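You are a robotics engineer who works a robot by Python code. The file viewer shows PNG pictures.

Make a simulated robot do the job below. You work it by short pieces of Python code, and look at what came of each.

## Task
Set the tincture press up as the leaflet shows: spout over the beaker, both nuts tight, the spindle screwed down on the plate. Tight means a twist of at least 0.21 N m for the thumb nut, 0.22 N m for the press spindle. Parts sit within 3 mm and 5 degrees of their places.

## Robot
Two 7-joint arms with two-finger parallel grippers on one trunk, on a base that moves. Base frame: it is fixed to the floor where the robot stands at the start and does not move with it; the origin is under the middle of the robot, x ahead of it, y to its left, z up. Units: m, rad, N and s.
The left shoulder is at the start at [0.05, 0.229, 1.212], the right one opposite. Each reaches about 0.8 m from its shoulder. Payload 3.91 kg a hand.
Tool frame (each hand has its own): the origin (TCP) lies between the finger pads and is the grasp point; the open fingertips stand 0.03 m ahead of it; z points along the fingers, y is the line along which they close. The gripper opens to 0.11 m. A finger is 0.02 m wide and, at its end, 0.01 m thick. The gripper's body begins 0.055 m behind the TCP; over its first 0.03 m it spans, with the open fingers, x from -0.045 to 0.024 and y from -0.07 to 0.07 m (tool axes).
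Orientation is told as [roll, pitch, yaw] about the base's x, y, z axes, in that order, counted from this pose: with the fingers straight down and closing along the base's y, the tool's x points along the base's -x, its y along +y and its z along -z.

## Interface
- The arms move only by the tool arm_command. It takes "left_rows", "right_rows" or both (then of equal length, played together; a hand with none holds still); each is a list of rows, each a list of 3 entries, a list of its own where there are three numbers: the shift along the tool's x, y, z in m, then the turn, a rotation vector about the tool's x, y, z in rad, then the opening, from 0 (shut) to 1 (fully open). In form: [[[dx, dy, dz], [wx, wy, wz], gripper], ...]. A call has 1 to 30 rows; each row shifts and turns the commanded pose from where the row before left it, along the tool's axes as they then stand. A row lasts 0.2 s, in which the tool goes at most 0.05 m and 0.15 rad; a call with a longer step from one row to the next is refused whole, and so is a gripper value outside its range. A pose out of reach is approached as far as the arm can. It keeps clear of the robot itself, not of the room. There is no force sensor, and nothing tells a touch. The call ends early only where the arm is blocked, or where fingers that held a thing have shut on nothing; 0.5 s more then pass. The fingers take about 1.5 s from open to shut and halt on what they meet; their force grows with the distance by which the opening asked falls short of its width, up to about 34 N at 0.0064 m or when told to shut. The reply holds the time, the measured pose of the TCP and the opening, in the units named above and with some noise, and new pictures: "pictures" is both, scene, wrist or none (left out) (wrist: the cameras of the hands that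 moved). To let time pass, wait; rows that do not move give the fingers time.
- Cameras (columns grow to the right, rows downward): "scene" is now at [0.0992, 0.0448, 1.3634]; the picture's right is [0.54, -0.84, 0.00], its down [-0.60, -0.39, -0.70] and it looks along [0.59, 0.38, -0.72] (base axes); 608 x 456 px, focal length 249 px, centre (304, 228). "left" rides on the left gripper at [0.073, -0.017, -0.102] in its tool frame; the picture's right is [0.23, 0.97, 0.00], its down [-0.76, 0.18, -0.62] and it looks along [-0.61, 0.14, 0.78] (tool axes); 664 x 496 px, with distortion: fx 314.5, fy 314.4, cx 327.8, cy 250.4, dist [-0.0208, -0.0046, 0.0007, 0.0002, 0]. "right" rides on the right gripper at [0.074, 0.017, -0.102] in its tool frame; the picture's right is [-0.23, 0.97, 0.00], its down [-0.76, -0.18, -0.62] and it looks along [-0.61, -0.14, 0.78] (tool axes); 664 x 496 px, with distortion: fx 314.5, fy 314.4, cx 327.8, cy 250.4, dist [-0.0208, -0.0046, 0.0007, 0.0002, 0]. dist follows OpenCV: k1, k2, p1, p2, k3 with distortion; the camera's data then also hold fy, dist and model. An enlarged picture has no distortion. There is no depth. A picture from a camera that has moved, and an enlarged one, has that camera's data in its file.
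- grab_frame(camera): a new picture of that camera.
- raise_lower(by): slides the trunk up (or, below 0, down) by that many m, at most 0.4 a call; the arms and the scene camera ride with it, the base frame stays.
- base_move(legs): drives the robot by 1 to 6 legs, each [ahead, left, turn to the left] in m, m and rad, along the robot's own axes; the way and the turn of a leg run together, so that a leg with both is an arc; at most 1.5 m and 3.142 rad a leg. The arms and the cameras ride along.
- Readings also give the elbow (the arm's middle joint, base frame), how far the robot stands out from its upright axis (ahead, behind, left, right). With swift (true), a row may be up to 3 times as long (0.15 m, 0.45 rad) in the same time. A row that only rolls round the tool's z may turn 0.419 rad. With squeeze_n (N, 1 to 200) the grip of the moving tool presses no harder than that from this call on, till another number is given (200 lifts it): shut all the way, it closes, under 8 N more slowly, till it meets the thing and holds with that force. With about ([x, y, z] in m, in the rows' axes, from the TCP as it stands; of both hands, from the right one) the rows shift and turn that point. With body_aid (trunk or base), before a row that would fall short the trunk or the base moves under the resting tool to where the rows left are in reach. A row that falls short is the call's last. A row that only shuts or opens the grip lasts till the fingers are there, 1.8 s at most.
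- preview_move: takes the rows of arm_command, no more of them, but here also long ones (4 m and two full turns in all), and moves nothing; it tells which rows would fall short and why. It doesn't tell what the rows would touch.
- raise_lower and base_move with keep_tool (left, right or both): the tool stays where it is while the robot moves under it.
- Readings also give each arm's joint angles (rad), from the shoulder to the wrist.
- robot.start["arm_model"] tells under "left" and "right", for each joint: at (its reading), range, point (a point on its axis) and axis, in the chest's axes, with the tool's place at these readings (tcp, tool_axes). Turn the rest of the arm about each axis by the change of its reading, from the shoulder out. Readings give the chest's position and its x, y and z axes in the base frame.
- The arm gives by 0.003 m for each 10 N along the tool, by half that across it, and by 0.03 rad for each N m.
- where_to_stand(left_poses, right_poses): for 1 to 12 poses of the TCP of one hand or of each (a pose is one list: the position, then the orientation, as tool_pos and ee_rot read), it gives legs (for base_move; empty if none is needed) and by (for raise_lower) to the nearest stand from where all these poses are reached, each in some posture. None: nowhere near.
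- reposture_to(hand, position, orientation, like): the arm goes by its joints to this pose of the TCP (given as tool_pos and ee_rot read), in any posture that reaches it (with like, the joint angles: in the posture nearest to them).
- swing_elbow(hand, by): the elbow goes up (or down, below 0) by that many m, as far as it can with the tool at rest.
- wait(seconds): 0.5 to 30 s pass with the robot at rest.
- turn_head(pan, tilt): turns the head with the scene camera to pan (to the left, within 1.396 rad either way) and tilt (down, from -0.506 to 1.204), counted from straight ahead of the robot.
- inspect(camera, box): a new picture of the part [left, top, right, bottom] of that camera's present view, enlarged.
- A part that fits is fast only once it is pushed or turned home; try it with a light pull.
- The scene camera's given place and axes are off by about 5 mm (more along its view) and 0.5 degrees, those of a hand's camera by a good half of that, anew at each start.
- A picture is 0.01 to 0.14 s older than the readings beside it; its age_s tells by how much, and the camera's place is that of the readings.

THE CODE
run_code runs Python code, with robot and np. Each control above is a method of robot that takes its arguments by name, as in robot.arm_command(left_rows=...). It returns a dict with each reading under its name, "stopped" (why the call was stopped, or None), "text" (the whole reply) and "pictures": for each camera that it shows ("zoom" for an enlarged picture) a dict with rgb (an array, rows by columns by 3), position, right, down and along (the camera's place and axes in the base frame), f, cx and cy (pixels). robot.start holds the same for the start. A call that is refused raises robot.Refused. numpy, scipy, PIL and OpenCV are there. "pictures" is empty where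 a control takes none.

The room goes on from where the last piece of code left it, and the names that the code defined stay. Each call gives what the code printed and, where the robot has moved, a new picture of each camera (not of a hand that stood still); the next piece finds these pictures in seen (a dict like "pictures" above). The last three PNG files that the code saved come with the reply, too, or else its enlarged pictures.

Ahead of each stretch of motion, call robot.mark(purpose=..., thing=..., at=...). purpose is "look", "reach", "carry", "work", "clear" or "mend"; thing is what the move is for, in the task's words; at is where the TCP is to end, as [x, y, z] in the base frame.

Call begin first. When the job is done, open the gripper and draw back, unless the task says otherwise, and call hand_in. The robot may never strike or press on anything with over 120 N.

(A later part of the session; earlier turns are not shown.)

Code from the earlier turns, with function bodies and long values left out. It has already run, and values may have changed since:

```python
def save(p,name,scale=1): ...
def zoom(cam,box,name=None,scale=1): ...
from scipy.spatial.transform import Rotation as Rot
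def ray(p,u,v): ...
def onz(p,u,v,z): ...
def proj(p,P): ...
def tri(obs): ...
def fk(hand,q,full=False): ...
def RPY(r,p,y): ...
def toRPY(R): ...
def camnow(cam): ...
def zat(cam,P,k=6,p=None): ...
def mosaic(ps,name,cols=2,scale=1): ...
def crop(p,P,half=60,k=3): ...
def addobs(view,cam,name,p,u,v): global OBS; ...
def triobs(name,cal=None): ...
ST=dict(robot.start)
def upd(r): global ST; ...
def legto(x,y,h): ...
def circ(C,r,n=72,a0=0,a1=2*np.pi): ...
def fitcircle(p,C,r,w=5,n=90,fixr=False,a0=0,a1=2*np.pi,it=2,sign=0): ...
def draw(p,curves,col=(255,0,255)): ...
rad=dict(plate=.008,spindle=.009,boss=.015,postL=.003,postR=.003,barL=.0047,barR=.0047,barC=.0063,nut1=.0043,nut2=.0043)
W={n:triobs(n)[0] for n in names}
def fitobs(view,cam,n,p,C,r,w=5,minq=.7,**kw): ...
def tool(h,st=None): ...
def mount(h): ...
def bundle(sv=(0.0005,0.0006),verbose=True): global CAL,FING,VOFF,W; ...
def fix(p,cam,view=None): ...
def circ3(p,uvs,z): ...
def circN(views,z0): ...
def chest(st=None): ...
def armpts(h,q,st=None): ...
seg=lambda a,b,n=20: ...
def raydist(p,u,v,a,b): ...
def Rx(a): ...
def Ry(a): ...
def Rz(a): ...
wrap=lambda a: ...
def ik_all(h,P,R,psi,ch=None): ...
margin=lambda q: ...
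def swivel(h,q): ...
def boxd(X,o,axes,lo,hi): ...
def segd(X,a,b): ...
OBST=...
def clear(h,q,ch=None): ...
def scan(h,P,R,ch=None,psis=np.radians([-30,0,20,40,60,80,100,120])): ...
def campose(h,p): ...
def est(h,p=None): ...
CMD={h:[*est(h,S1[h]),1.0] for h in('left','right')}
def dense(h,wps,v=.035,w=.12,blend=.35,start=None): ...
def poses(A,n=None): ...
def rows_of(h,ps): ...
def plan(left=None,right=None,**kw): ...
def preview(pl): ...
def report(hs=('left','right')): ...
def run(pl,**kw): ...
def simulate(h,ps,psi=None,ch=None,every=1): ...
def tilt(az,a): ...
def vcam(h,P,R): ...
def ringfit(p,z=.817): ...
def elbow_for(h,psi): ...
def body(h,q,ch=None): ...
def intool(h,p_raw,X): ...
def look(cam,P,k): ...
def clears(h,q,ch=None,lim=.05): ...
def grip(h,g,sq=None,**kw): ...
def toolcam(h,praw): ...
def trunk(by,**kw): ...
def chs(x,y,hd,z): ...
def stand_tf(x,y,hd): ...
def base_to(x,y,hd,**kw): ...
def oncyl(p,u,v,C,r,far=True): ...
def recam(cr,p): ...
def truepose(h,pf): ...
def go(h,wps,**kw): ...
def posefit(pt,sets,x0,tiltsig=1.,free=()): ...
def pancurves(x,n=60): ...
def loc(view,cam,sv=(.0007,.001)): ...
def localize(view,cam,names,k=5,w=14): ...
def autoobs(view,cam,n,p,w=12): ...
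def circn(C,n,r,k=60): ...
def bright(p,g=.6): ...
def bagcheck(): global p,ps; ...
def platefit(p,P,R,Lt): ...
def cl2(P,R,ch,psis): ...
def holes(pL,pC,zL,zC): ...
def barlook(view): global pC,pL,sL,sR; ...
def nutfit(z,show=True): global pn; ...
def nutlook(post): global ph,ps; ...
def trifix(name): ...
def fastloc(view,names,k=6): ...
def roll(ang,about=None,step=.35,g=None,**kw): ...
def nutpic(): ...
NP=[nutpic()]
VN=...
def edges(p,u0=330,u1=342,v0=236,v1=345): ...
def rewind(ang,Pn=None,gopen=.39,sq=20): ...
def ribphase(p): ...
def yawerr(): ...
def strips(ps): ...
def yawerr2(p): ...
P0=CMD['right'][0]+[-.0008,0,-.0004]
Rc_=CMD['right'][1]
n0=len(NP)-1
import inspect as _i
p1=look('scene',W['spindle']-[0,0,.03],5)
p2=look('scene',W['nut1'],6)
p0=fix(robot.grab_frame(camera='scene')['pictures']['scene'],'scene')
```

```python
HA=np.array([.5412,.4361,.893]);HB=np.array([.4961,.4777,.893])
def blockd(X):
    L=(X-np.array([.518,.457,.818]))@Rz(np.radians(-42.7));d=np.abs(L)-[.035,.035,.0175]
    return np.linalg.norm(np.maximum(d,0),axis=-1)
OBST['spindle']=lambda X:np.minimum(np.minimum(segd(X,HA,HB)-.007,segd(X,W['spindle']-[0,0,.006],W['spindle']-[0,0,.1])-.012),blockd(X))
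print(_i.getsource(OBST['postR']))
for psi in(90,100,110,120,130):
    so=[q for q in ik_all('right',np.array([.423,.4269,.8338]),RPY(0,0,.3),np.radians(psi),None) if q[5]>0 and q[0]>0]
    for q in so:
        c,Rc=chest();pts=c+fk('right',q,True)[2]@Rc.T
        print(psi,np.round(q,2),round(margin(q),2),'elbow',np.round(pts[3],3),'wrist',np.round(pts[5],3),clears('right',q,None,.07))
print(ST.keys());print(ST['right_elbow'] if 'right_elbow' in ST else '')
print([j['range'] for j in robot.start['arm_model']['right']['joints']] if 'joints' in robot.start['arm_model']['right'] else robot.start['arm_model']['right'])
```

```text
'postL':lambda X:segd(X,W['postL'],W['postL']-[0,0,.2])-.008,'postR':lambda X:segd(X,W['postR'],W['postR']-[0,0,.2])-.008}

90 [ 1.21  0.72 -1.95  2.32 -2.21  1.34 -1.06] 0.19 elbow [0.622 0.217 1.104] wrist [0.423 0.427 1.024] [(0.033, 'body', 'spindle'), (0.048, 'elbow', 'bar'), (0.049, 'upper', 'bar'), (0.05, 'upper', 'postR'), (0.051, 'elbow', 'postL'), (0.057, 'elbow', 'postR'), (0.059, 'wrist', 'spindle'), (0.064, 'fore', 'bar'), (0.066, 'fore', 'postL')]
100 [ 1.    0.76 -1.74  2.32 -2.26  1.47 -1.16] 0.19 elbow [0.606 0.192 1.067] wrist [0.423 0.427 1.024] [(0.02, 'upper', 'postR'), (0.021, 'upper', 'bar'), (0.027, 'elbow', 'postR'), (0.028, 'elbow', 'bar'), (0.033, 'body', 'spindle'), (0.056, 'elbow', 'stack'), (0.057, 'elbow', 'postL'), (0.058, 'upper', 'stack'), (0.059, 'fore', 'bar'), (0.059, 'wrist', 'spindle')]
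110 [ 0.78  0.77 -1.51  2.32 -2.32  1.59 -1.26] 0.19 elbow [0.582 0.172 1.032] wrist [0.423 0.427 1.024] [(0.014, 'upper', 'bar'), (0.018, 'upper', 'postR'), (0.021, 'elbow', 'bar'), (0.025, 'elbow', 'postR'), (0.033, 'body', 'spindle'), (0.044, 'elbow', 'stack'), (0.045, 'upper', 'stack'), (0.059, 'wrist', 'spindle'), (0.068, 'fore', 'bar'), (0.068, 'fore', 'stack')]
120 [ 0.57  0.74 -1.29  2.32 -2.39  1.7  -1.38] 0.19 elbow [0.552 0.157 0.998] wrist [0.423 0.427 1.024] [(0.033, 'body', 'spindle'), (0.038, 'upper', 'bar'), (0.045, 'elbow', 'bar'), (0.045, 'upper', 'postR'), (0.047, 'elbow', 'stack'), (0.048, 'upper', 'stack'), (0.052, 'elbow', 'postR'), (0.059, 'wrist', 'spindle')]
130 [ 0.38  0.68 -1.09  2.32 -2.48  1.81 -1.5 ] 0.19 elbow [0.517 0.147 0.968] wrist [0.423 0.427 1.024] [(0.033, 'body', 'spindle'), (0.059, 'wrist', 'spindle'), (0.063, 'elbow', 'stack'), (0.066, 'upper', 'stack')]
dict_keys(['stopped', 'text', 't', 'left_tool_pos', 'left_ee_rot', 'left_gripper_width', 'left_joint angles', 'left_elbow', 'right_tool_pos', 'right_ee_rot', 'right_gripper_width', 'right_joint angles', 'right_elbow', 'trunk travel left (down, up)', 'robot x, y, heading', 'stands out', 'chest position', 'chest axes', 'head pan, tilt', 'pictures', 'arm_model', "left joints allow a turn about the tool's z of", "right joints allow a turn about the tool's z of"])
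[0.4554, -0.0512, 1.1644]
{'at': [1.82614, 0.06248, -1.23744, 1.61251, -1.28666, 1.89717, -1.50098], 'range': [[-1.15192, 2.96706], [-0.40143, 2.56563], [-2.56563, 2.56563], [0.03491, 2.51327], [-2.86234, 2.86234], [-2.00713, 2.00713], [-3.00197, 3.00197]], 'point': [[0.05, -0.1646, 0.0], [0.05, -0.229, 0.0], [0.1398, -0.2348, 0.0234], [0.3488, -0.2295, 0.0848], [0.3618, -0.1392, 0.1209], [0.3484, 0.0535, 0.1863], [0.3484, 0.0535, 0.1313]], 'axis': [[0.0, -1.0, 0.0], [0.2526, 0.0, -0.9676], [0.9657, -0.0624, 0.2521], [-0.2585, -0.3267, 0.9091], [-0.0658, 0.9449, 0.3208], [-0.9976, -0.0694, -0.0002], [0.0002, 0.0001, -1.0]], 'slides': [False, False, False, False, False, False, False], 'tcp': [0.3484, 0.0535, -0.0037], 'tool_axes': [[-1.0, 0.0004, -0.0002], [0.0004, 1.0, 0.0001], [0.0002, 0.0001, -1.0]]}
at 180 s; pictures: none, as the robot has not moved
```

```python
Pc,Rc_,_=CMD['right'];y0=toRPY(Rc_)[2]-2*np.pi;YN=.2
wpN=[(Pc+[0,0,.035],Rc_,.42,.02),([.635,.22,1.085],RPY(0,0,y0+1.1),.44),([.56,.345,1.065],RPY(0,0,y0+2.7),.46),([.475,.425,.99],RPY(0,0,y0+4.0),.46),([.435,.432,.895],RPY(0,0,YN),.46)]
pl=plan(right=wpN,w=.145,start=[Pc,Rc_,.42]);print(len(pl['right']))
for psi in(85,100,115):
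    print(psi);simulate('right',pl['right'],psi=psi,every=4)
print(preview(pl))
```

```text
38
85
0 [0.66  0.161 1.036] [ 1.2   1.9  -1.2   2.09 -1.46  1.53  2.29] 0.42 (0.069, 'body', 'postR')
4 [0.654 0.175 1.073] [ 1.02  1.91 -0.93  2.1  -1.36  1.59  2.07] 0.41 (0.106, 'body', 'postR')
8 [0.641 0.205 1.081] [ 0.89  1.87 -0.75  2.16 -1.33  1.6   1.62] 0.36 (0.116, 'body', 'postR')
12 [0.621 0.244 1.081] [ 0.67  1.81 -0.5   2.23 -1.31  1.59  1.21] 0.28 (0.119, 'body', 'postR')
16 [0.594 0.288 1.074] [ 0.1   1.75  0.08  2.32 -1.32  1.58  0.85] 0.2 (0.117, 'body', 'postL')
20 [0.567 0.333 1.067] [-0.73  1.8   0.91  2.37 -1.33  1.57  0.49] 0.15 (0.103, 'body', 'postL')
24 [0.532 0.371 1.041] [-1.19  1.93  1.3   2.43 -1.42  1.53  0.15] -0.04 (0.096, 'body', 'postL')
28 [0.495 0.406 1.008] [-1.42  2.12  1.4   2.46 -1.55  1.49 -0.19] -0.26 (0.112, 'body', 'bar')
32 [0.461 0.427 0.957] [-1.57  2.29  1.34  2.45 -1.75  1.43 -0.58] -0.42 (0.103, 'body', 'spindle')
36 [0.436 0.432 0.897] [-1.71  2.4   1.21  2.41 -1.98  1.35 -0.95] -0.55 (0.057, 'body', 'spindle')
37 [0.435 0.432 0.895] [-1.71  2.4   1.21  2.41 -1.99  1.35 -0.95] -0.56 (0.057, 'body', 'spindle')
100
0 [0.66  0.161 1.036] [ 1.93  1.88 -1.75  2.09 -1.58  1.76  2.3 ] 0.24 (0.069, 'body', 'postR')
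4 [0.654 0.175 1.073] [ 1.76  1.82 -1.5   2.1  -1.48  1.81  2.11] 0.19 (0.106, 'body', 'postR')
8 [0.641 0.205 1.081] [ 1.76  1.76 -1.48  2.16 -1.44  1.83  1.66] 0.18 (0.116, 'body', 'postR')
12 [0.621 0.244 1.081] [ 1.95  1.67 -1.65  2.23 -1.42  1.83  1.26] 0.18 (0.119, 'body', 'postR')
16 [0.594 0.288 1.074] [-2.53  1.63  2.82  2.32 -1.41  1.82  0.9 ] -1.38 (0.117, 'body', 'postL')
20 [0.567 0.333 1.067] [-1.88  1.79  2.15  2.37 -1.42  1.81  0.54] -0.73 (0.103, 'body', 'postL')
24 [0.532 0.371 1.041] [-1.87  1.95  2.04  2.43 -1.5   1.78  0.18] -0.72 (0.096, 'body', 'postL')
28 [0.495 0.406 1.008] [-1.88  2.14  1.9   2.46 -1.63  1.74 -0.2 ] -0.73 (0.081, 'upper', 'postR')
32 [0.461 0.427 0.957] [-1.94  2.28  1.72  2.45 -1.83  1.67 -0.63] -0.79 (0.053, 'upper', 'postR')
36 [0.436 0.432 0.897] [-2.03  2.35  1.54  2.41 -2.06  1.58 -1.05] -0.88 (0.034, 'upper', 'postR')
37 [0.435 0.432 0.895] [-2.04  2.35  1.54  2.41 -2.06  1.57 -1.06] -0.88 (0.033, 'upper', 'postR')
115
0 [0.66  0.161 1.036] [ 2.53  1.97 -2.18  2.09 -1.72  1.99  2.28] 0.02 (0.069, 'body', 'postR')
4 [0.654 0.175 1.073] [ 2.55  1.88 -2.13  2.1  -1.6   2.04  2.12] -0.04 (0.106, 'body', 'postR')
8 [0.641 0.205 1.081] [ 2.75  1.84 -2.31  2.16 -1.55  2.06  1.68] -0.05 (0.116, 'body', 'postR')
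12 [0.621 0.244 1.081] [ 3.09  1.83 -2.66  2.23 -1.51  2.06  1.29] -0.13 (0.119, 'body', 'postL')
16 [0.594 0.288 1.074] [-2.74  1.87  3.14  2.32 -1.5   2.06  0.93] -1.59 (0.117, 'body', 'postL')
20 [0.567 0.333 1.067] [-2.39  1.97  2.74  2.37 -1.5   2.05  0.57] -1.24 (0.097, 'upper', 'bar')
24 [0.532 0.371 1.041] [-2.29  2.11  2.51  2.43 -1.58  2.02  0.18] -1.13 (0.058, 'upper', 'postR')
28 [0.495 0.406 1.008] [-2.24  2.26  2.29  2.46 -1.71  1.98 -0.22] -1.09 (0.025, 'upper', 'postR')
32 [0.461 0.427 0.957] [-2.28  2.36  2.07  2.45 -1.92  1.91 -0.71] -1.13 (0.014, 'upper', 'postR')
36 [0.436 0.432 0.897] [-2.37  2.39  1.88  2.41 -2.15  1.79 -1.18] -1.22 (0.013, 'upper', 'bar')
37 [0.435 0.432 0.895] [-2.37  2.39  1.87  2.41 -2.16  1.79 -1.19] -1.22 (0.013, 'upper', 'bar')
(38, 'every row is in reach')
at 180 s; pictures: scene
```

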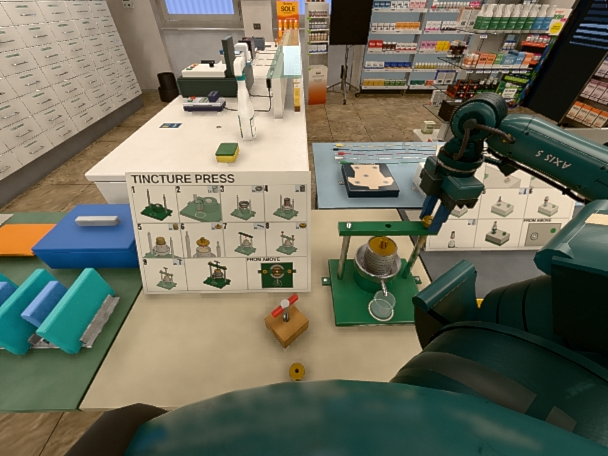

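```python
def dls(h,ps,q=None,every=4):
    q=np.array(ST[h+'_joint angles'] if q is None else q,float);c,Rc=chest()
    for i,(P,R,g) in enumerate(ps):
        Pl=Rc.T@(P-c);Rl=Rc.T@R
        for it in range(12):
            Pq,Rq,pts,ax=fk(h,q,True);J=np.array([np.r_[np.cross(a,Pq-p),a] for p,a in zip(pts,ax)]).T
            e=np.r_[Pl-Pq,Rot.from_matrix(Rl@Rq.T).as_rotvec()];q=q+.5*J.T@np.linalg.solve(J@J.T+1e-6*np.eye(6),e)
        if i%every==0 or i==len(ps)-1: print(i,np.round(P,3),np.round(q,2),round(margin(q),2),'psi',round(np.degrees(swivel(h,q))),clear(h,q))
    return q
qh=dls('right',pl['right'])
qg=dls('right',plan(right=[([.423,.4269,.8338],None,None)],start=list(pl['right'][-1]))['right'],q=qh)
```

```text
0 [0.66  0.161 1.036] [ 1.97  1.88 -1.79  2.09 -1.59  1.78  2.3 ] 0.23 psi 101 (0.069, 'body', 'postR')
4 [0.654 0.175 1.073] [ 2.02  1.83 -1.71  2.1  -1.52  1.88  2.11] 0.13 psi 104 (0.106, 'body', 'postR')
8 [0.641 0.205 1.081] [ 2.03  1.76 -1.71  2.16 -1.47  1.88  1.67] 0.13 psi 103 (0.116, 'body', 'postR')
12 [0.621 0.244 1.081] [ 2.03  1.67 -1.73  2.24 -1.42  1.84  1.26] 0.17 psi 101 (0.119, 'body', 'postR')
16 [0.594 0.288 1.074] [ 2.02  1.55 -1.76  2.32 -1.39  1.75  0.89] 0.2 psi 96 (0.117, 'body', 'postL')
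20 [0.567 0.333 1.067] [ 1.99  1.39 -1.77  2.37 -1.37  1.66  0.51] 0.15 psi 91 (0.103, 'body', 'postL')
24 [0.532 0.371 1.041] [ 1.91  1.22 -1.79  2.43 -1.43  1.55  0.15] 0.09 psi 86 (0.096, 'body', 'postL')
28 [0.495 0.406 1.008] [ 1.81  1.02 -1.83  2.46 -1.53  1.44 -0.19] 0.06 psi 82 (0.112, 'body', 'bar')
32 [0.461 0.427 0.957] [ 1.68  0.84 -1.91  2.45 -1.73  1.35 -0.57] 0.06 psi 80 (0.103, 'body', 'spindle')
36 [0.436 0.432 0.897] [ 1.55  0.7  -2.05  2.41 -1.96  1.26 -0.91] 0.1 psi 79 (0.057, 'body', 'spindle')
37 [0.435 0.432 0.895] [ 1.55  0.7  -2.05  2.41 -1.97  1.26 -0.91] 0.1 psi 79 (0.057, 'body', 'spindle')
0 [0.435 0.432 0.892] [ 1.54  0.7  -2.06  2.41 -1.97  1.26 -0.91] 0.1 psi 79 (0.054, 'body', 'spindle')
4 [0.423 0.427 0.834] [ 1.39  0.64 -2.14  2.32 -2.17  1.2  -0.86] 0.19 psi 80 (0.03, 'body', 'spindle')
at 180 s; pictures: none, as the robot has not moved
```

```python
robot.mark(purpose='clear',thing='thumb nut',at=[float(v) for v in Pc+[0,0,.035]])
grip('right',.42)
robot.mark(purpose='reach',thing='thumb nut',at=[.423,.4269,.8338])
wpN=[(Pc+[0,0,.035],Rc_,.42,.02),([.635,.22,1.083],RPY(0,0,y0+1.1),.44),([.565,.35,1.065],RPY(0,0,y0+2.7),.46),([.48,.432,.985],RPY(0,0,y0+4.0),.46),([.428,.430,.885],RPY(0,0,YN),.46)]
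go('right',wpN,w=.145);
```

```text
right pos [0.6609 0.16   1.0322] rpy [-0.003, 0.002, 1.718] w 0.0465 | err mm [ 1.2 -1.  -1.9] mrad [-1.5 -3.3  6.4]
    q [1.97, 1.881, -1.792, 2.089, -1.599, 1.766, 2.29] psi 101 elbow [0.4554, -0.0512, 1.1644] (0.066, 'body', 'postR') chest [0.1488, 0.3833, 1.1983] t 180.7
(38, 'every row is in reach')
right pos [0.4302 0.4284 0.8831] rpy [0.003, -0.004, 0.206] w 0.0493 | err mm [ 2.2 -1.6 -1.9] mrad [ 3.7 -3.3  6. ]
    q [1.532, 0.681, -2.094, 2.416, -2.021, 1.243, -0.88] psi 78 elbow [0.6361, 0.2386, 1.1759] (0.05, 'body', 'spindle') chest [0.1488, 0.3833, 1.1981] t 189.3
at 189 s; pictures: scene, right
```

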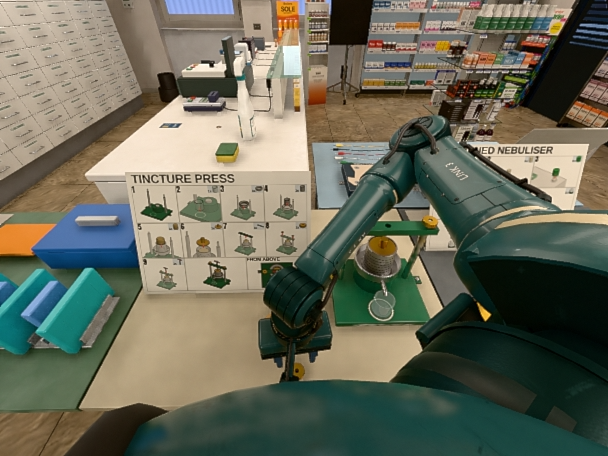

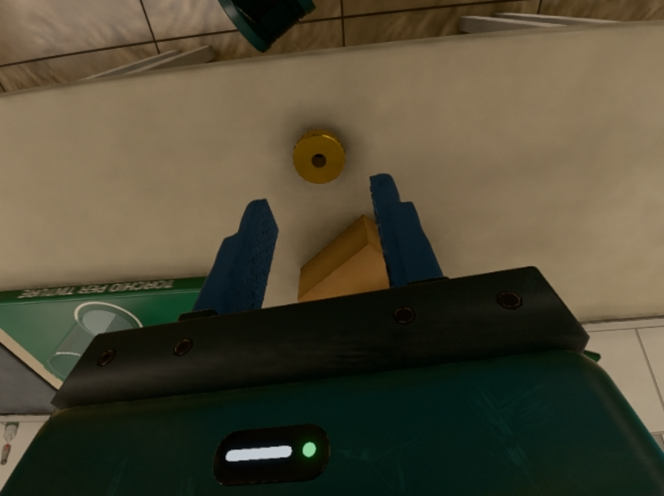

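```python
P,R=localize(VN,'right',['nut1']);VN+=1
p=look('right',W['nut1'],5);f=fitcircle(p,W['nut1'],.0043,14,it=3,sign=1);g=fitcircle(p,f[0],.0145,6,it=3);print(f,g);print(truepose('right',p)[0])
save(draw(bright(p),[circ(f[0],f[1],24),circ(g[0],g[1],40)]),'a.png')
```

```text
38 right nut1 [-0.9 -0.3] 4.3 1.0 True
voff [ 0.26  0.79  0.16 -0.22  0.09  0.02] res [0.2]
true [0.4289 0.4287 0.8846] [-0.0001 -0.0057  0.2053] minus cmd mm [ 0.9 -1.3 -0.4]
(array([0.4221, 0.4266, 0.8156]), np.float64(0.004360773607463766), 1.0) (array([0.4223, 0.4266, 0.8156]), np.float64(0.014702670917995334), 0.7111111111111111)
[0.4281 0.4285 0.8842]
at 189 s; pictures: a.png
```

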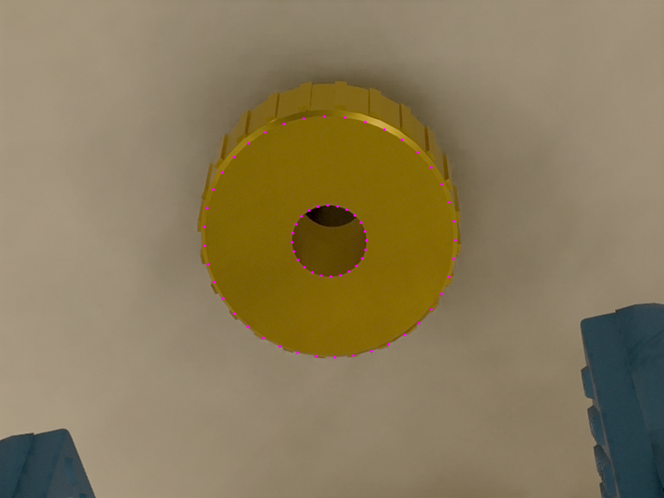

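```python
go('right',[([.4226,.4277,.8338],RPY(0,0,YN),.42,.018)])
P,R=localize(VN,'right',['nut1']);VN+=1
d=R.T@(W['nut1']-P);print('nut in tool',d)
if abs(d[0])<.002 and abs(d[1])<.003:
    grip('right',0,25);print(nutfit(.8156))
```

```text
(6, 'every row is in reach')
right pos [0.4222 0.4273 0.8318] rpy [0.001, -0.005, 0.203] w 0.0465 | err mm [-0.4 -0.4 -2. ] mrad [ 2.  -4.7  3. ]
    q [1.414, 0.628, -2.175, 2.328, -2.183, 1.187, -0.834] psi 78 elbow [0.6327, 0.2509, 1.1469] (0.032, 'body', 'spindle') chest [0.1488, 0.3833, 1.1979] t 190.9
39 right nut1 [-0.7  1.1] 4.3 1.0 True
voff [-0.99  0.6   0.04 -0.14 -0.17 -0.02] res [0.2]
true [0.4225 0.4263 0.8329] [ 0.0011 -0.0054  0.2032] minus cmd mm [-0.1 -1.4 -0.9]
nut in tool [-0.0006  0.0004  0.0173]
right pos [0.4222 0.4273 0.8318] rpy [0.001, -0.005, 0.203] w 0.0285 | err mm [-0.4 -0.4 -2. ] mrad [ 2.  -4.7  3. ]
    q [1.414, 0.628, -2.175, 2.327, -2.183, 1.187, -0.834] psi 78 elbow [0.6312, 0.2521, 1.1453] (0.031, 'body', 'spindle') chest [0.1488, 0.3833, 1.1979] t 192.4
hole [-0.0007 -0.0001  0.017 ] (np.float64(0.0043436286763195615), 1.0) top [-0.0007 -0.0001  0.017 ] (np.float64(0.014477175506097355), 0.8111111111111111) by size [-0.0008 -0.0001  0.0172]
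(array([-0.0007, -0.0001,  0.017 ]), array([-0.0008, -0.0001,  0.0172]), array([-0.0053,  0.0012, -1.    ]))
at 192 s; pictures: scene, right, a.png
```

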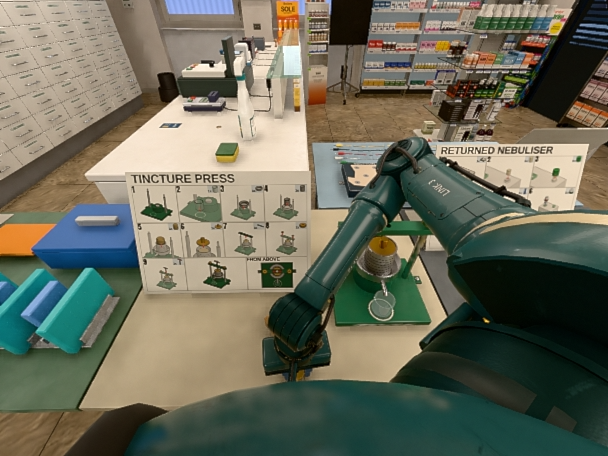

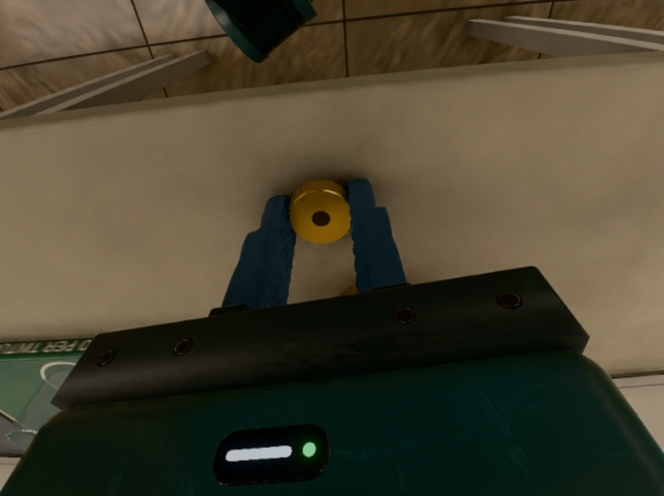

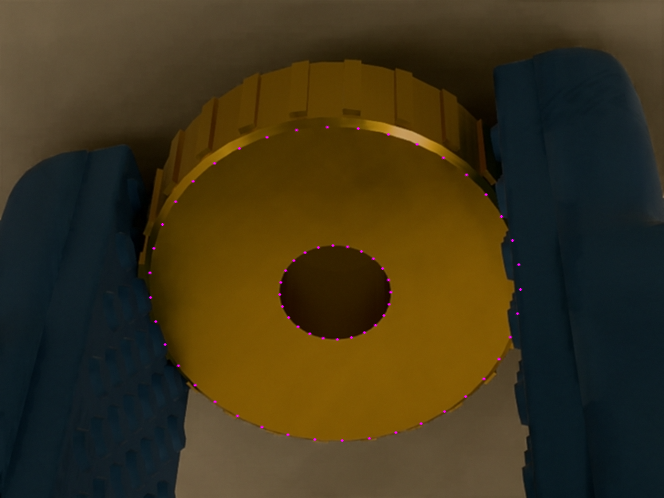

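```python
NT=np.array([-.0007,-.0001,.0171]);NB=NT+[0,0,.015]
YS=1.2;RS=RPY(0,0,YS);PHv=W['postL']+[0,0,.004]-RS@NB+[0,.0005,.0007]
Pc=CMD['right'][0]
wp=[(Pc+[.002,.002,.06],RPY(0,0,YN),0,.025),([.448,.445,.975],RPY(0,0,.3),0),([.55,.385,1.065],RPY(0,0,.75),0),(PHv+[0,0,.022],RS,0),(PHv,RS,0,.012)]
pl=plan(right=wp);q=dls('right',pl['right'],every=1);print(preview(pl))
for P,R,g in pl['right']:
    X=np.array([P+R@NB+R@np.array([x,y,0]) for x in(-.016,.016) for y in(-.026,.026)]);print(round(float(OBST['spindle'](X).min()),3),round(float(OBST['postL'](X).min()),3),end=' | ')
```

```text
0 [0.423 0.428 0.836] [ 1.42  0.63 -2.17  2.33 -2.16  1.19 -0.84] 0.19 psi 78 (0.03, 'body', 'spindle')
1 [0.423 0.428 0.848] [ 1.45  0.64 -2.15  2.35 -2.13  1.2  -0.84] 0.16 psi 78 (0.032, 'body', 'spindle')
2 [0.424 0.429 0.871] [ 1.51  0.65 -2.12  2.4  -2.06  1.23 -0.85] 0.12 psi 78 (0.043, 'body', 'spindle')
3 [0.427 0.431 0.897] [ 1.57  0.67 -2.07  2.43 -1.96  1.25 -0.88] 0.08 psi 78 (0.062, 'body', 'spindle')
4 [0.434 0.436 0.927] [ 1.66  0.69 -2.02  2.45 -1.84  1.27 -0.95] 0.07 psi 77 (0.084, 'body', 'spindle')
5 [0.444 0.44  0.958] [ 1.74  0.73 -1.96  2.45 -1.7   1.3  -1.06] 0.07 psi 77 (0.109, 'body', 'spindle')
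6 [0.461 0.437 0.984] [ 1.81  0.8  -1.92  2.44 -1.59  1.33 -1.23] 0.07 psi 77 (0.132, 'body', 'spindle')
7 [0.483 0.424 1.006] [ 1.88  0.91 -1.9   2.44 -1.51  1.37 -1.46] 0.08 psi 78 (0.124, 'body', 'bar')
8 [0.507 0.41  1.027] [ 1.93  1.01 -1.88  2.41 -1.44  1.43 -1.69] 0.1 psi 80 (0.114, 'body', 'bar')
9 [0.53  0.397 1.047] [ 1.98  1.1  -1.85  2.38 -1.39  1.5  -1.92] 0.14 psi 82 (0.108, 'body', 'postL')
10 [0.555 0.382 1.062] [ 2.01  1.18 -1.84  2.33 -1.36  1.56 -2.14] 0.19 psi 85 (0.106, 'body', 'postL')
11 [0.58  0.368 1.067] [ 2.01  1.24 -1.83  2.27 -1.36  1.6  -2.37] 0.24 psi 87 (0.103, 'body', 'postL')
12 [0.606 0.354 1.069] [ 2.01  1.29 -1.84  2.21 -1.38  1.63 -2.6 ] 0.31 psi 88 (0.103, 'body', 'postL')
13 [0.631 0.34  1.071] [ 2.01  1.33 -1.84  2.14 -1.4   1.65 -2.81] 0.19 psi 90 (0.104, 'body', 'postL')
14 [0.645 0.331 1.067] [ 2.    1.35 -1.84  2.1  -1.42  1.65 -2.94] 0.06 psi 90 (0.1, 'body', 'postL')
15 [0.648 0.33  1.057] [ 1.98  1.36 -1.86  2.09 -1.44  1.63 -2.97] 0.03 psi 89 (0.091, 'body', 'postL')
16 [0.648 0.33  1.051] [ 1.97  1.36 -1.86  2.1  -1.45  1.62 -2.97] 0.03 psi 89 (0.085, 'body', 'postL')
17 [0.648 0.33  1.05 ] [ 1.97  1.36 -1.87  2.1  -1.45  1.61 -2.97] 0.03 psi 89 (0.084, 'body', 'postL')
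(18, 'every row is in reach')
0.035 0.21 | 0.034 0.21 | 0.034 0.209 | 0.043 0.207 | 0.046 0.202 | 0.048 0.194 | 0.06 0.178 | 0.071 0.152 | 0.088 0.124 | 0.11 0.098 | 0.131 0.072 | 0.143 0.048 | 0.156 0.028 | 0.17 0.021 | 0.177 0.026 | 0.172 0.024 | 0.168 0.023 | 0.167 0.022 |
at 192 s; pictures: scene
```

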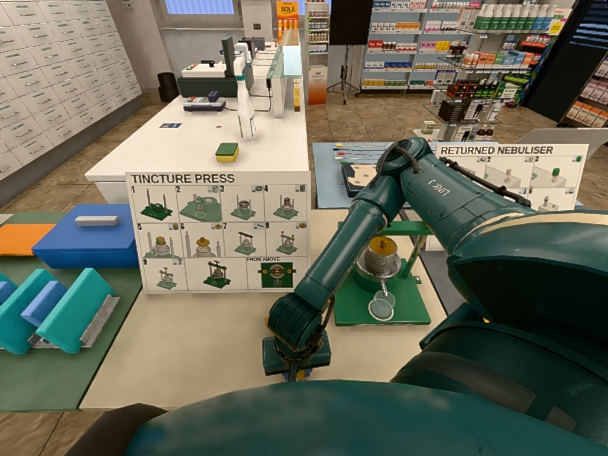

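```python
YS=1.0;RS=RPY(0,0,YS);PHv=W['postL']+[0,0,.004]-RS@NB+[0,.0005,.0007]
wp=[(Pc+[.002,.002,.06],RPY(0,0,YN),0,.025),([.448,.445,.975],RPY(0,0,.3),0),([.55,.385,1.065],RPY(0,0,.65),0),(PHv+[0,0,.022],RS,0),(PHv,RS,0,.012)]
robot.mark(purpose='carry',thing='thumb nut',at=[.6488,.3298,1.037])
go('right',wp)
P,R=fastloc(VN,['hole','knob','spindle']);VN+=1
print('nut bottom - stud',np.round((P+R@NB-W['postL'])*1e3,1))
print(nutfit(truepose('right',fix(camnow('right'),'right'))[0][2]-NT[2],show=False));nutlook('postL')
```

```text
(18, 'every row is in reach')
right pos [0.6483 0.3302 1.0479] rpy [-0.002, -0.002, 1.002] w 0.0285 | err mm [-0.1  0.5 -2.6] mrad [ 0.6 -2.8  2. ]
    q [1.972, 1.367, -1.866, 2.101, -1.454, 1.614, -2.772] psi 89 elbow [0.5714, 0.0393, 1.2246] (0.081, 'body', 'postL') chest [0.1497, 0.3839, 1.1958] t 196.4
used ['hole', 'spindle'] true [0.6479 0.3279 1.0495] [-0.0009 -0.0027  1.0041] minus cmd [-0.5 -1.8 -0.9]
nut bottom - stud [-0.4 -1.3  3.8]
hole [-0.0009 -0.0001  0.0171] (np.float64(0.004347197980580995), 1.0) top [-0.001  -0.0001  0.0171] (np.float64(0.014552344023132022), 0.8333333333333334) by size [-0.0006 -0.      0.0167]
(array([-0.0009, -0.0001,  0.0171]), array([-0.0006, -0.    ,  0.0167]), array([-0.0026, -0.0011, -1.    ]))
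nut bottom - stud top mm [ 0.5 -0.4  4.4]
at 196 s; pictures: scene, right, a.png
```

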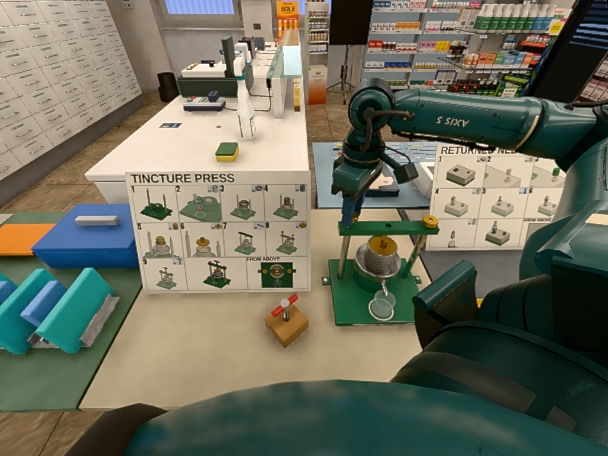

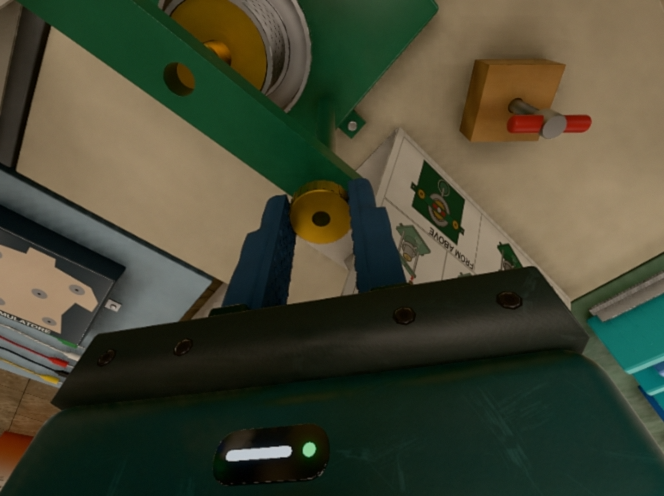

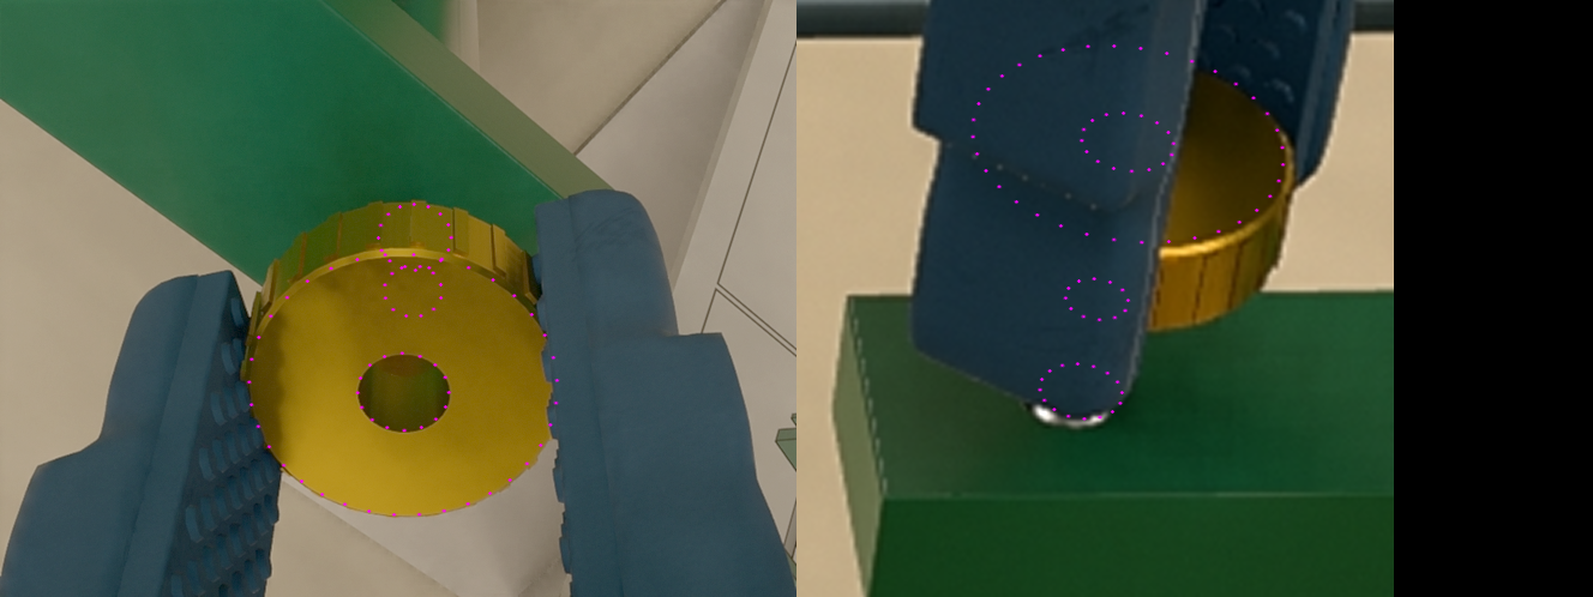

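```python
NT=np.array([-.0008,-.0001,.0171]);NB=NT+[0,0,.015]
Pc=CMD['right'][0]+[.0001,.0009,0]
run({'right':[(Pc-[0,0,.002],RS,0),(Pc-[0,0,.004],RS,0),(Pc-[0,0,.006],RS,0),(Pc-[0,0,.008],RS,0)]})
P,R=fastloc(VN,['hole','knob','spindle']);VN+=1
print('nut bottom - stud',np.round((P+R@NB-W['postL'])*1e3,1))
print(nutfit(truepose('right',fix(camnow('right'),'right'))[0][2]-NT[2],show=False));nutlook('postL')
```

```text
right pos [0.6482 0.3296 1.0435] rpy [-0.002, -0.002, 1.002] w 0.0285 | err mm [-0.3 -1.   1. ] mrad [ 0.6 -2.8  2. ]
    q [1.957, 1.365, -1.873, 2.105, -1.468, 1.595, -2.77] psi 88 elbow [0.5706, 0.0385, 1.2225] (0.075, 'body', 'postL') chest [0.1497, 0.3839, 1.1958] t 197.7
used ['spindle'] true [0.6476 0.3299 1.0418] [-0.0015 -0.0042  1.0043] minus cmd [-0.9 -0.7 -0.7]
nut bottom - stud [-0.6  0.9 -4. ]
hole [-0.0009 -0.0001  0.0171] (np.float64(0.004345014953519735), 0.9555555555555556) top [-0.001  -0.0001  0.0171] (np.float64(0.014567488274633104), 0.8) by size [-0.0005  0.      0.0165]
(array([-0.0009, -0.0001,  0.0171]), array([-0.0005,  0.    ,  0.0165]), array([-0.0047, -0.0012, -1.    ]))
nut bottom - stud top mm [-0.1  2.3 -2.8]
at 198 s; pictures: scene, right, a.png
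```

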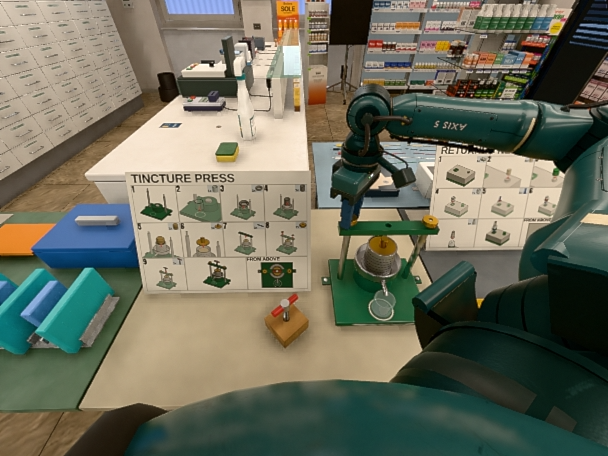

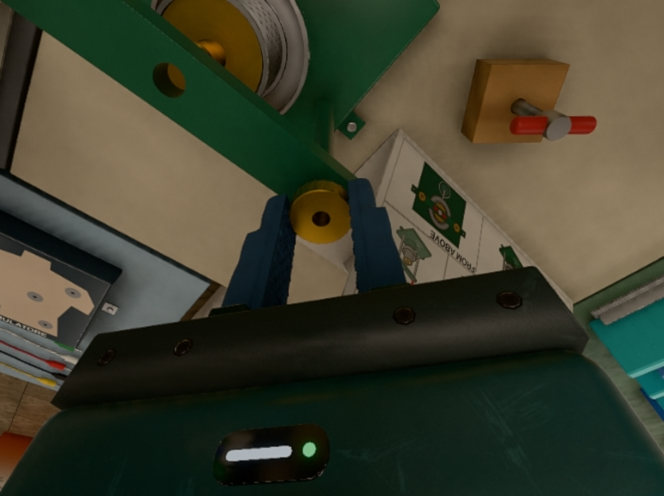

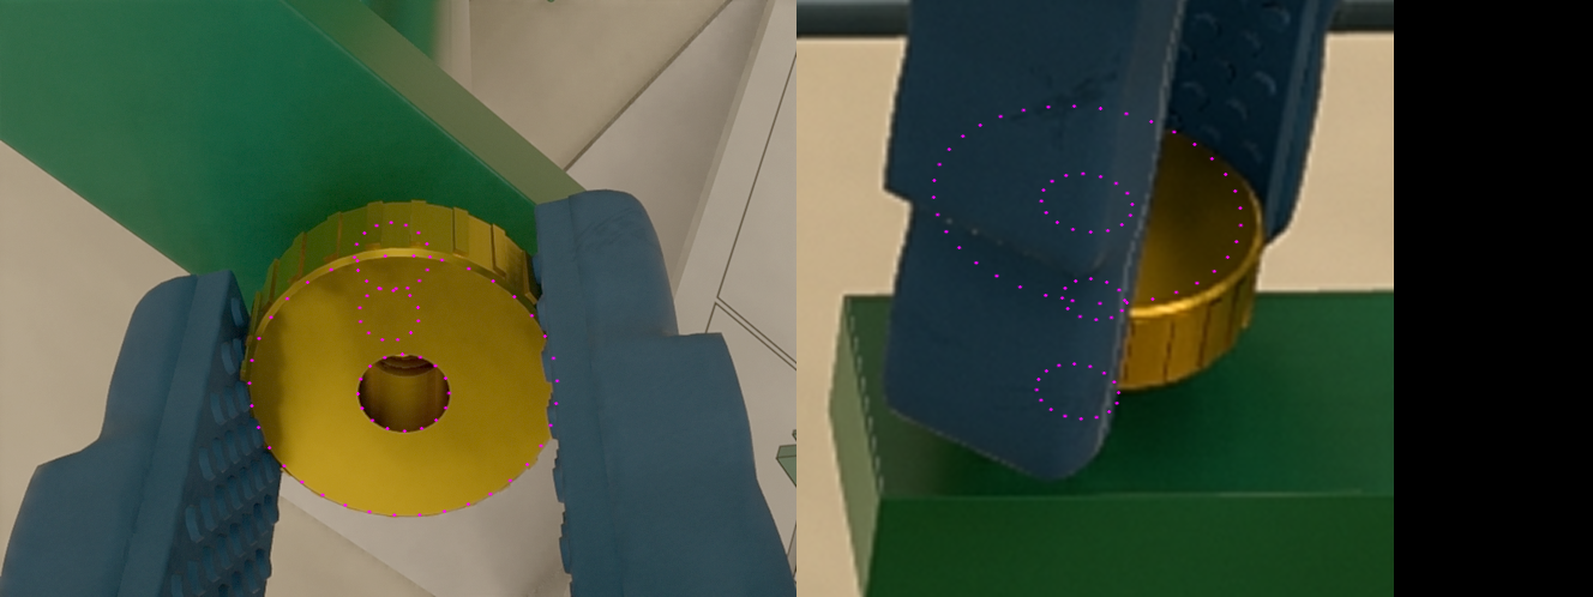

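```python
Pc=CMD['right'][0]+[.0002,-.0004,0]
run({'right':[(np.r_[Pc[:2],z],RS,0) for z in(1.0403,1.0382,1.0365)]})
P,R=fastloc(VN,['hole','knob','spindle']);VN+=1
print('nut bottom - stud',np.round((P+R@NB-W['postL'])*1e3,1))
print(nutfit(truepose('right',fix(camnow('right'),'right'))[0][2]-NT[2],show=False));nutlook('postL')
print(ST["right joints allow a turn about the tool's z of"])
```

```text
right pos [0.6487 0.329  1.0371] rpy [-0.001, 0.0, 1.005] w 0.0285 | err mm [ 0.  -1.2  0.6] mrad [-0.5 -0.8  5. ]
    q [1.944, 1.365, -1.876, 2.101, -1.475, 1.585, -2.773] psi 88 elbow [0.5726, 0.0396, 1.2187] (0.07, 'body', 'postL') chest [0.1494, 0.3838, 1.1958] t 198.6
used ['spindle'] true [0.6483 0.3294 1.0375] [-0.0002 -0.0001  1.0045] minus cmd [-0.3 -0.9  1. ]
nut bottom - stud [ 0.   0.2 -8.2]
hole [-0.0007 -0.0001  0.0171] (np.float64(0.0043428236215293115), 0.8666666666666667) top [-0.0008 -0.0001  0.0171] (np.float64(0.014528865628795632), 0.8111111111111111) by size [-0.0005 -0.      0.0169]
(array([-0.0007, -0.0001,  0.0171]), array([-0.0005, -0.    ,  0.0169]), array([-0.0005,  0.0001, -1.    ]))
nut bottom - stud top mm [ 0.2  1.3 -7.4]
[5.76, -0.175]
at 199 s; pictures: scene, right, a.png
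```

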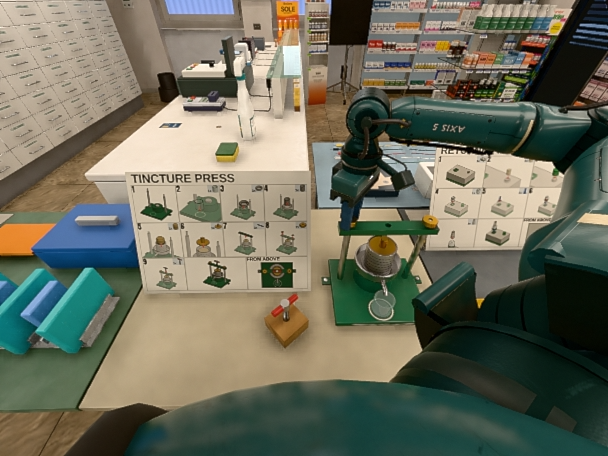

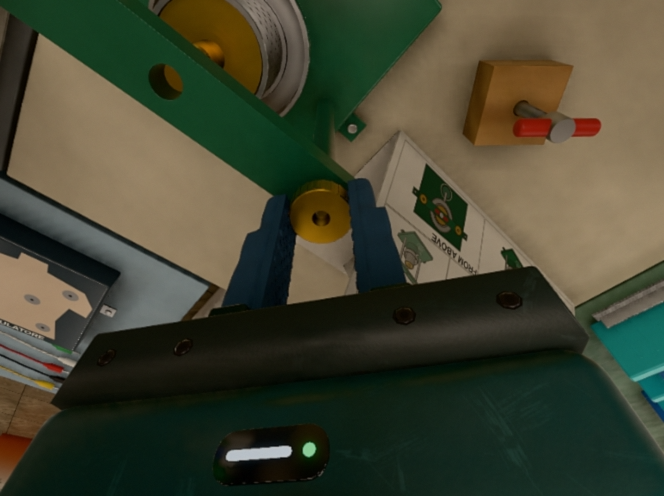

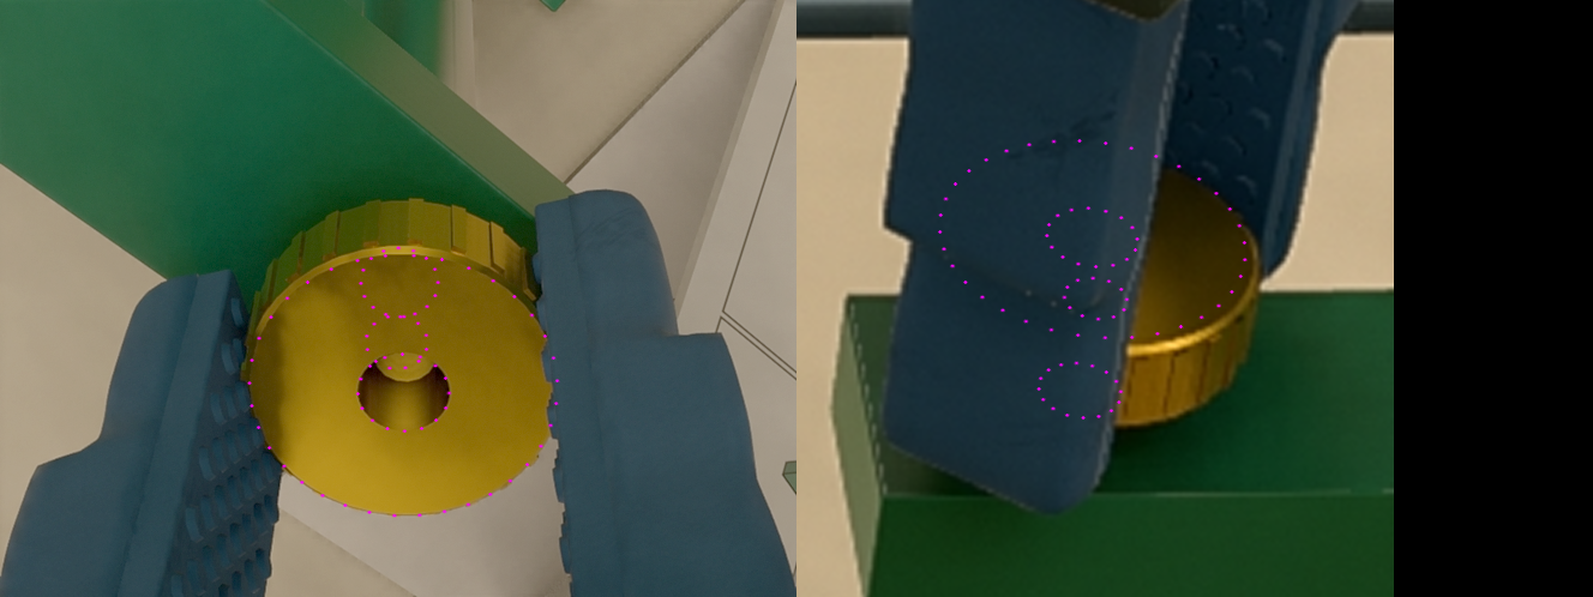

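```python
robot.mark(purpose='work',thing='thumb nut',at=[.6488,.3298,1.033])
pa=nutpic()
roll(5.6,about=[NT[0],NT[1],0]);turned=5.6
P,R=fastloc(VN,['hole','knob','spindle']);VN+=1
print('nut bottom - stud',np.round((P+R@NB-W['postL'])*1e3,1))
pb=nutpic();print('lag',yawerr2(pb))
mosaic([bright(pa),bright(pb)],'a.png')
```

```text
right pos [0.6484 0.3298 1.0357] rpy [0.002, 0.002, 1.685] w 0.0285 | err mm [-0.8 -0.3 -0.8] mrad [-2.2  1.8  1.8]
    q [1.965, 1.361, -1.906, 2.101, -1.475, 1.576, 2.831] psi 88 elbow [0.571, 0.042, 1.2231] (0.068, 'body', 'postL') chest [0.1497, 0.3836, 1.1962] t 202.4
used ['spindle'] true [0.647  0.3282 1.0356] [0.0012 0.0011 1.6856] minus cmd [-2.1 -1.8 -0.9]
nut bottom - stud [ -1.8  -0.8 -10.1]
lag 0.00188334008450852
at 202 s; pictures: scene, right, a.png
```

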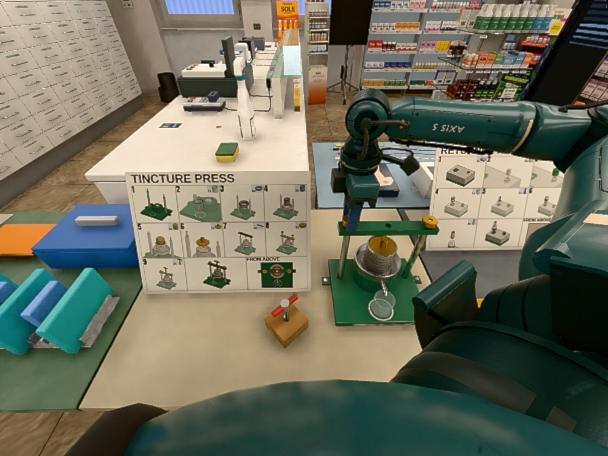

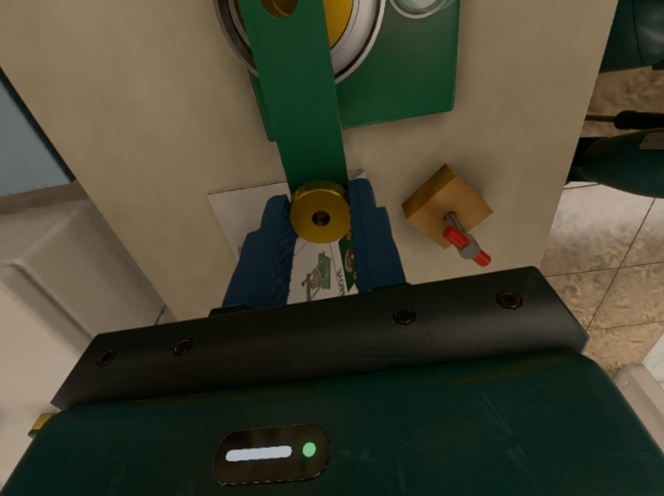

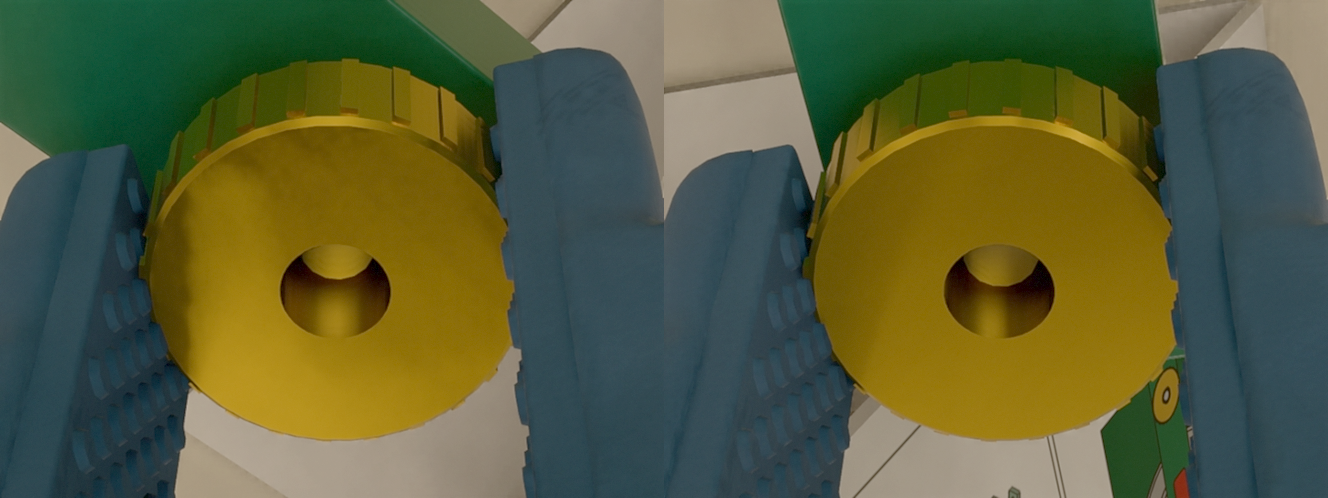

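```python
pics=[]
for z in(1.0345,None):
    rewind(5.6,[.6491,.3306,z] if z else None,sq=25);pa=nutpic()
    a=nutfit(1.0204-turned/(2*np.pi)*.00125,show=False)[0]
    roll(5.6,about=[float(np.clip(a[0],-.001,.001))*.5,0,0]);turned+=5.6
    pb=nutpic();print('lag',yawerr2(pa),yawerr2(pb));pics+=[bright(pa),bright(pb)]
    if yawerr2(pb)>.012: break
mosaic(pics,'a.png');print(turned)
```

```text
right pos [0.6502 0.3302 1.036 ] rpy [0.005, -0.004, 1.012] w 0.029 | err mm [ 1.1 -0.4  1.5] mrad [ 6.1  2.1 12. ]
    q [1.908, 1.368, -1.85, 2.101, -1.487, 1.574, -2.78] psi 88 elbow [0.5694, 0.0382, 1.2203] (0.069, 'body', 'postL') chest [0.1496, 0.3844, 1.1989] t 207.4
hole [ 0.0001 -0.0003  0.0168] (np.float64(0.0043872008640336545), 0.8777777777777778) top [-0.     -0.0002  0.0168] (np.float64(0.014692261850201152), 0.7666666666666667) by size [0.0011 0.     0.0152]
right pos [0.6482 0.3309 1.0339] rpy [0.0, 0.0, 1.687] w 0.0289 | err mm [-0.9  0.3 -0.6] mrad [0.  0.  3.8]
    q [1.963, 1.361, -1.915, 2.101, -1.482, 1.566, 2.829] psi 87 elbow [0.5702, 0.0403, 1.2205] (0.067, 'body', 'postL') chest [0.1479, 0.384, 1.1975] t 211.2
lag -0.3344922055041202 0.0035561101328988867
right pos [0.6475 0.3299 1.0344] rpy [0.0, 0.002, 1.007] w 0.0292 | err mm [-1.6 -0.7 -0.1] mrad [-1.7  1.1  7. ]
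    q [1.951, 1.363, -1.899, 2.101, -1.482, 1.569, -2.775] psi 88 elbow [0.5702, 0.04, 1.2223] (0.067, 'body', 'postL') chest [0.148, 0.3836, 1.1978] t 216.5
hole [ 0.0001 -0.0001  0.0165] (np.float64(0.004342170548958826), 0.8555555555555555) top [-0.     -0.0001  0.0165] (np.float64(0.014548855054286916), 0.7888888888888889) by size [ 0.0003 -0.      0.0161]
right pos [0.6488 0.3297 1.0335] rpy [0.0, -0.005, 1.688] w 0.0292 | err mm [-0.2 -0.9 -1. ] mrad [5.  0.6 4.8]
    q [1.969, 1.365, -1.923, 2.101, -1.482, 1.559, 2.826] psi 87 elbow [0.5688, 0.0384, 1.2225] (0.067, 'body', 'postL') chest [0.1479, 0.3833, 1.1983] t 220.3
lag -0.3353390580625507 0.0044042323442714535
16.799999999999997
at 220 s; pictures: scene, right, a.png
```

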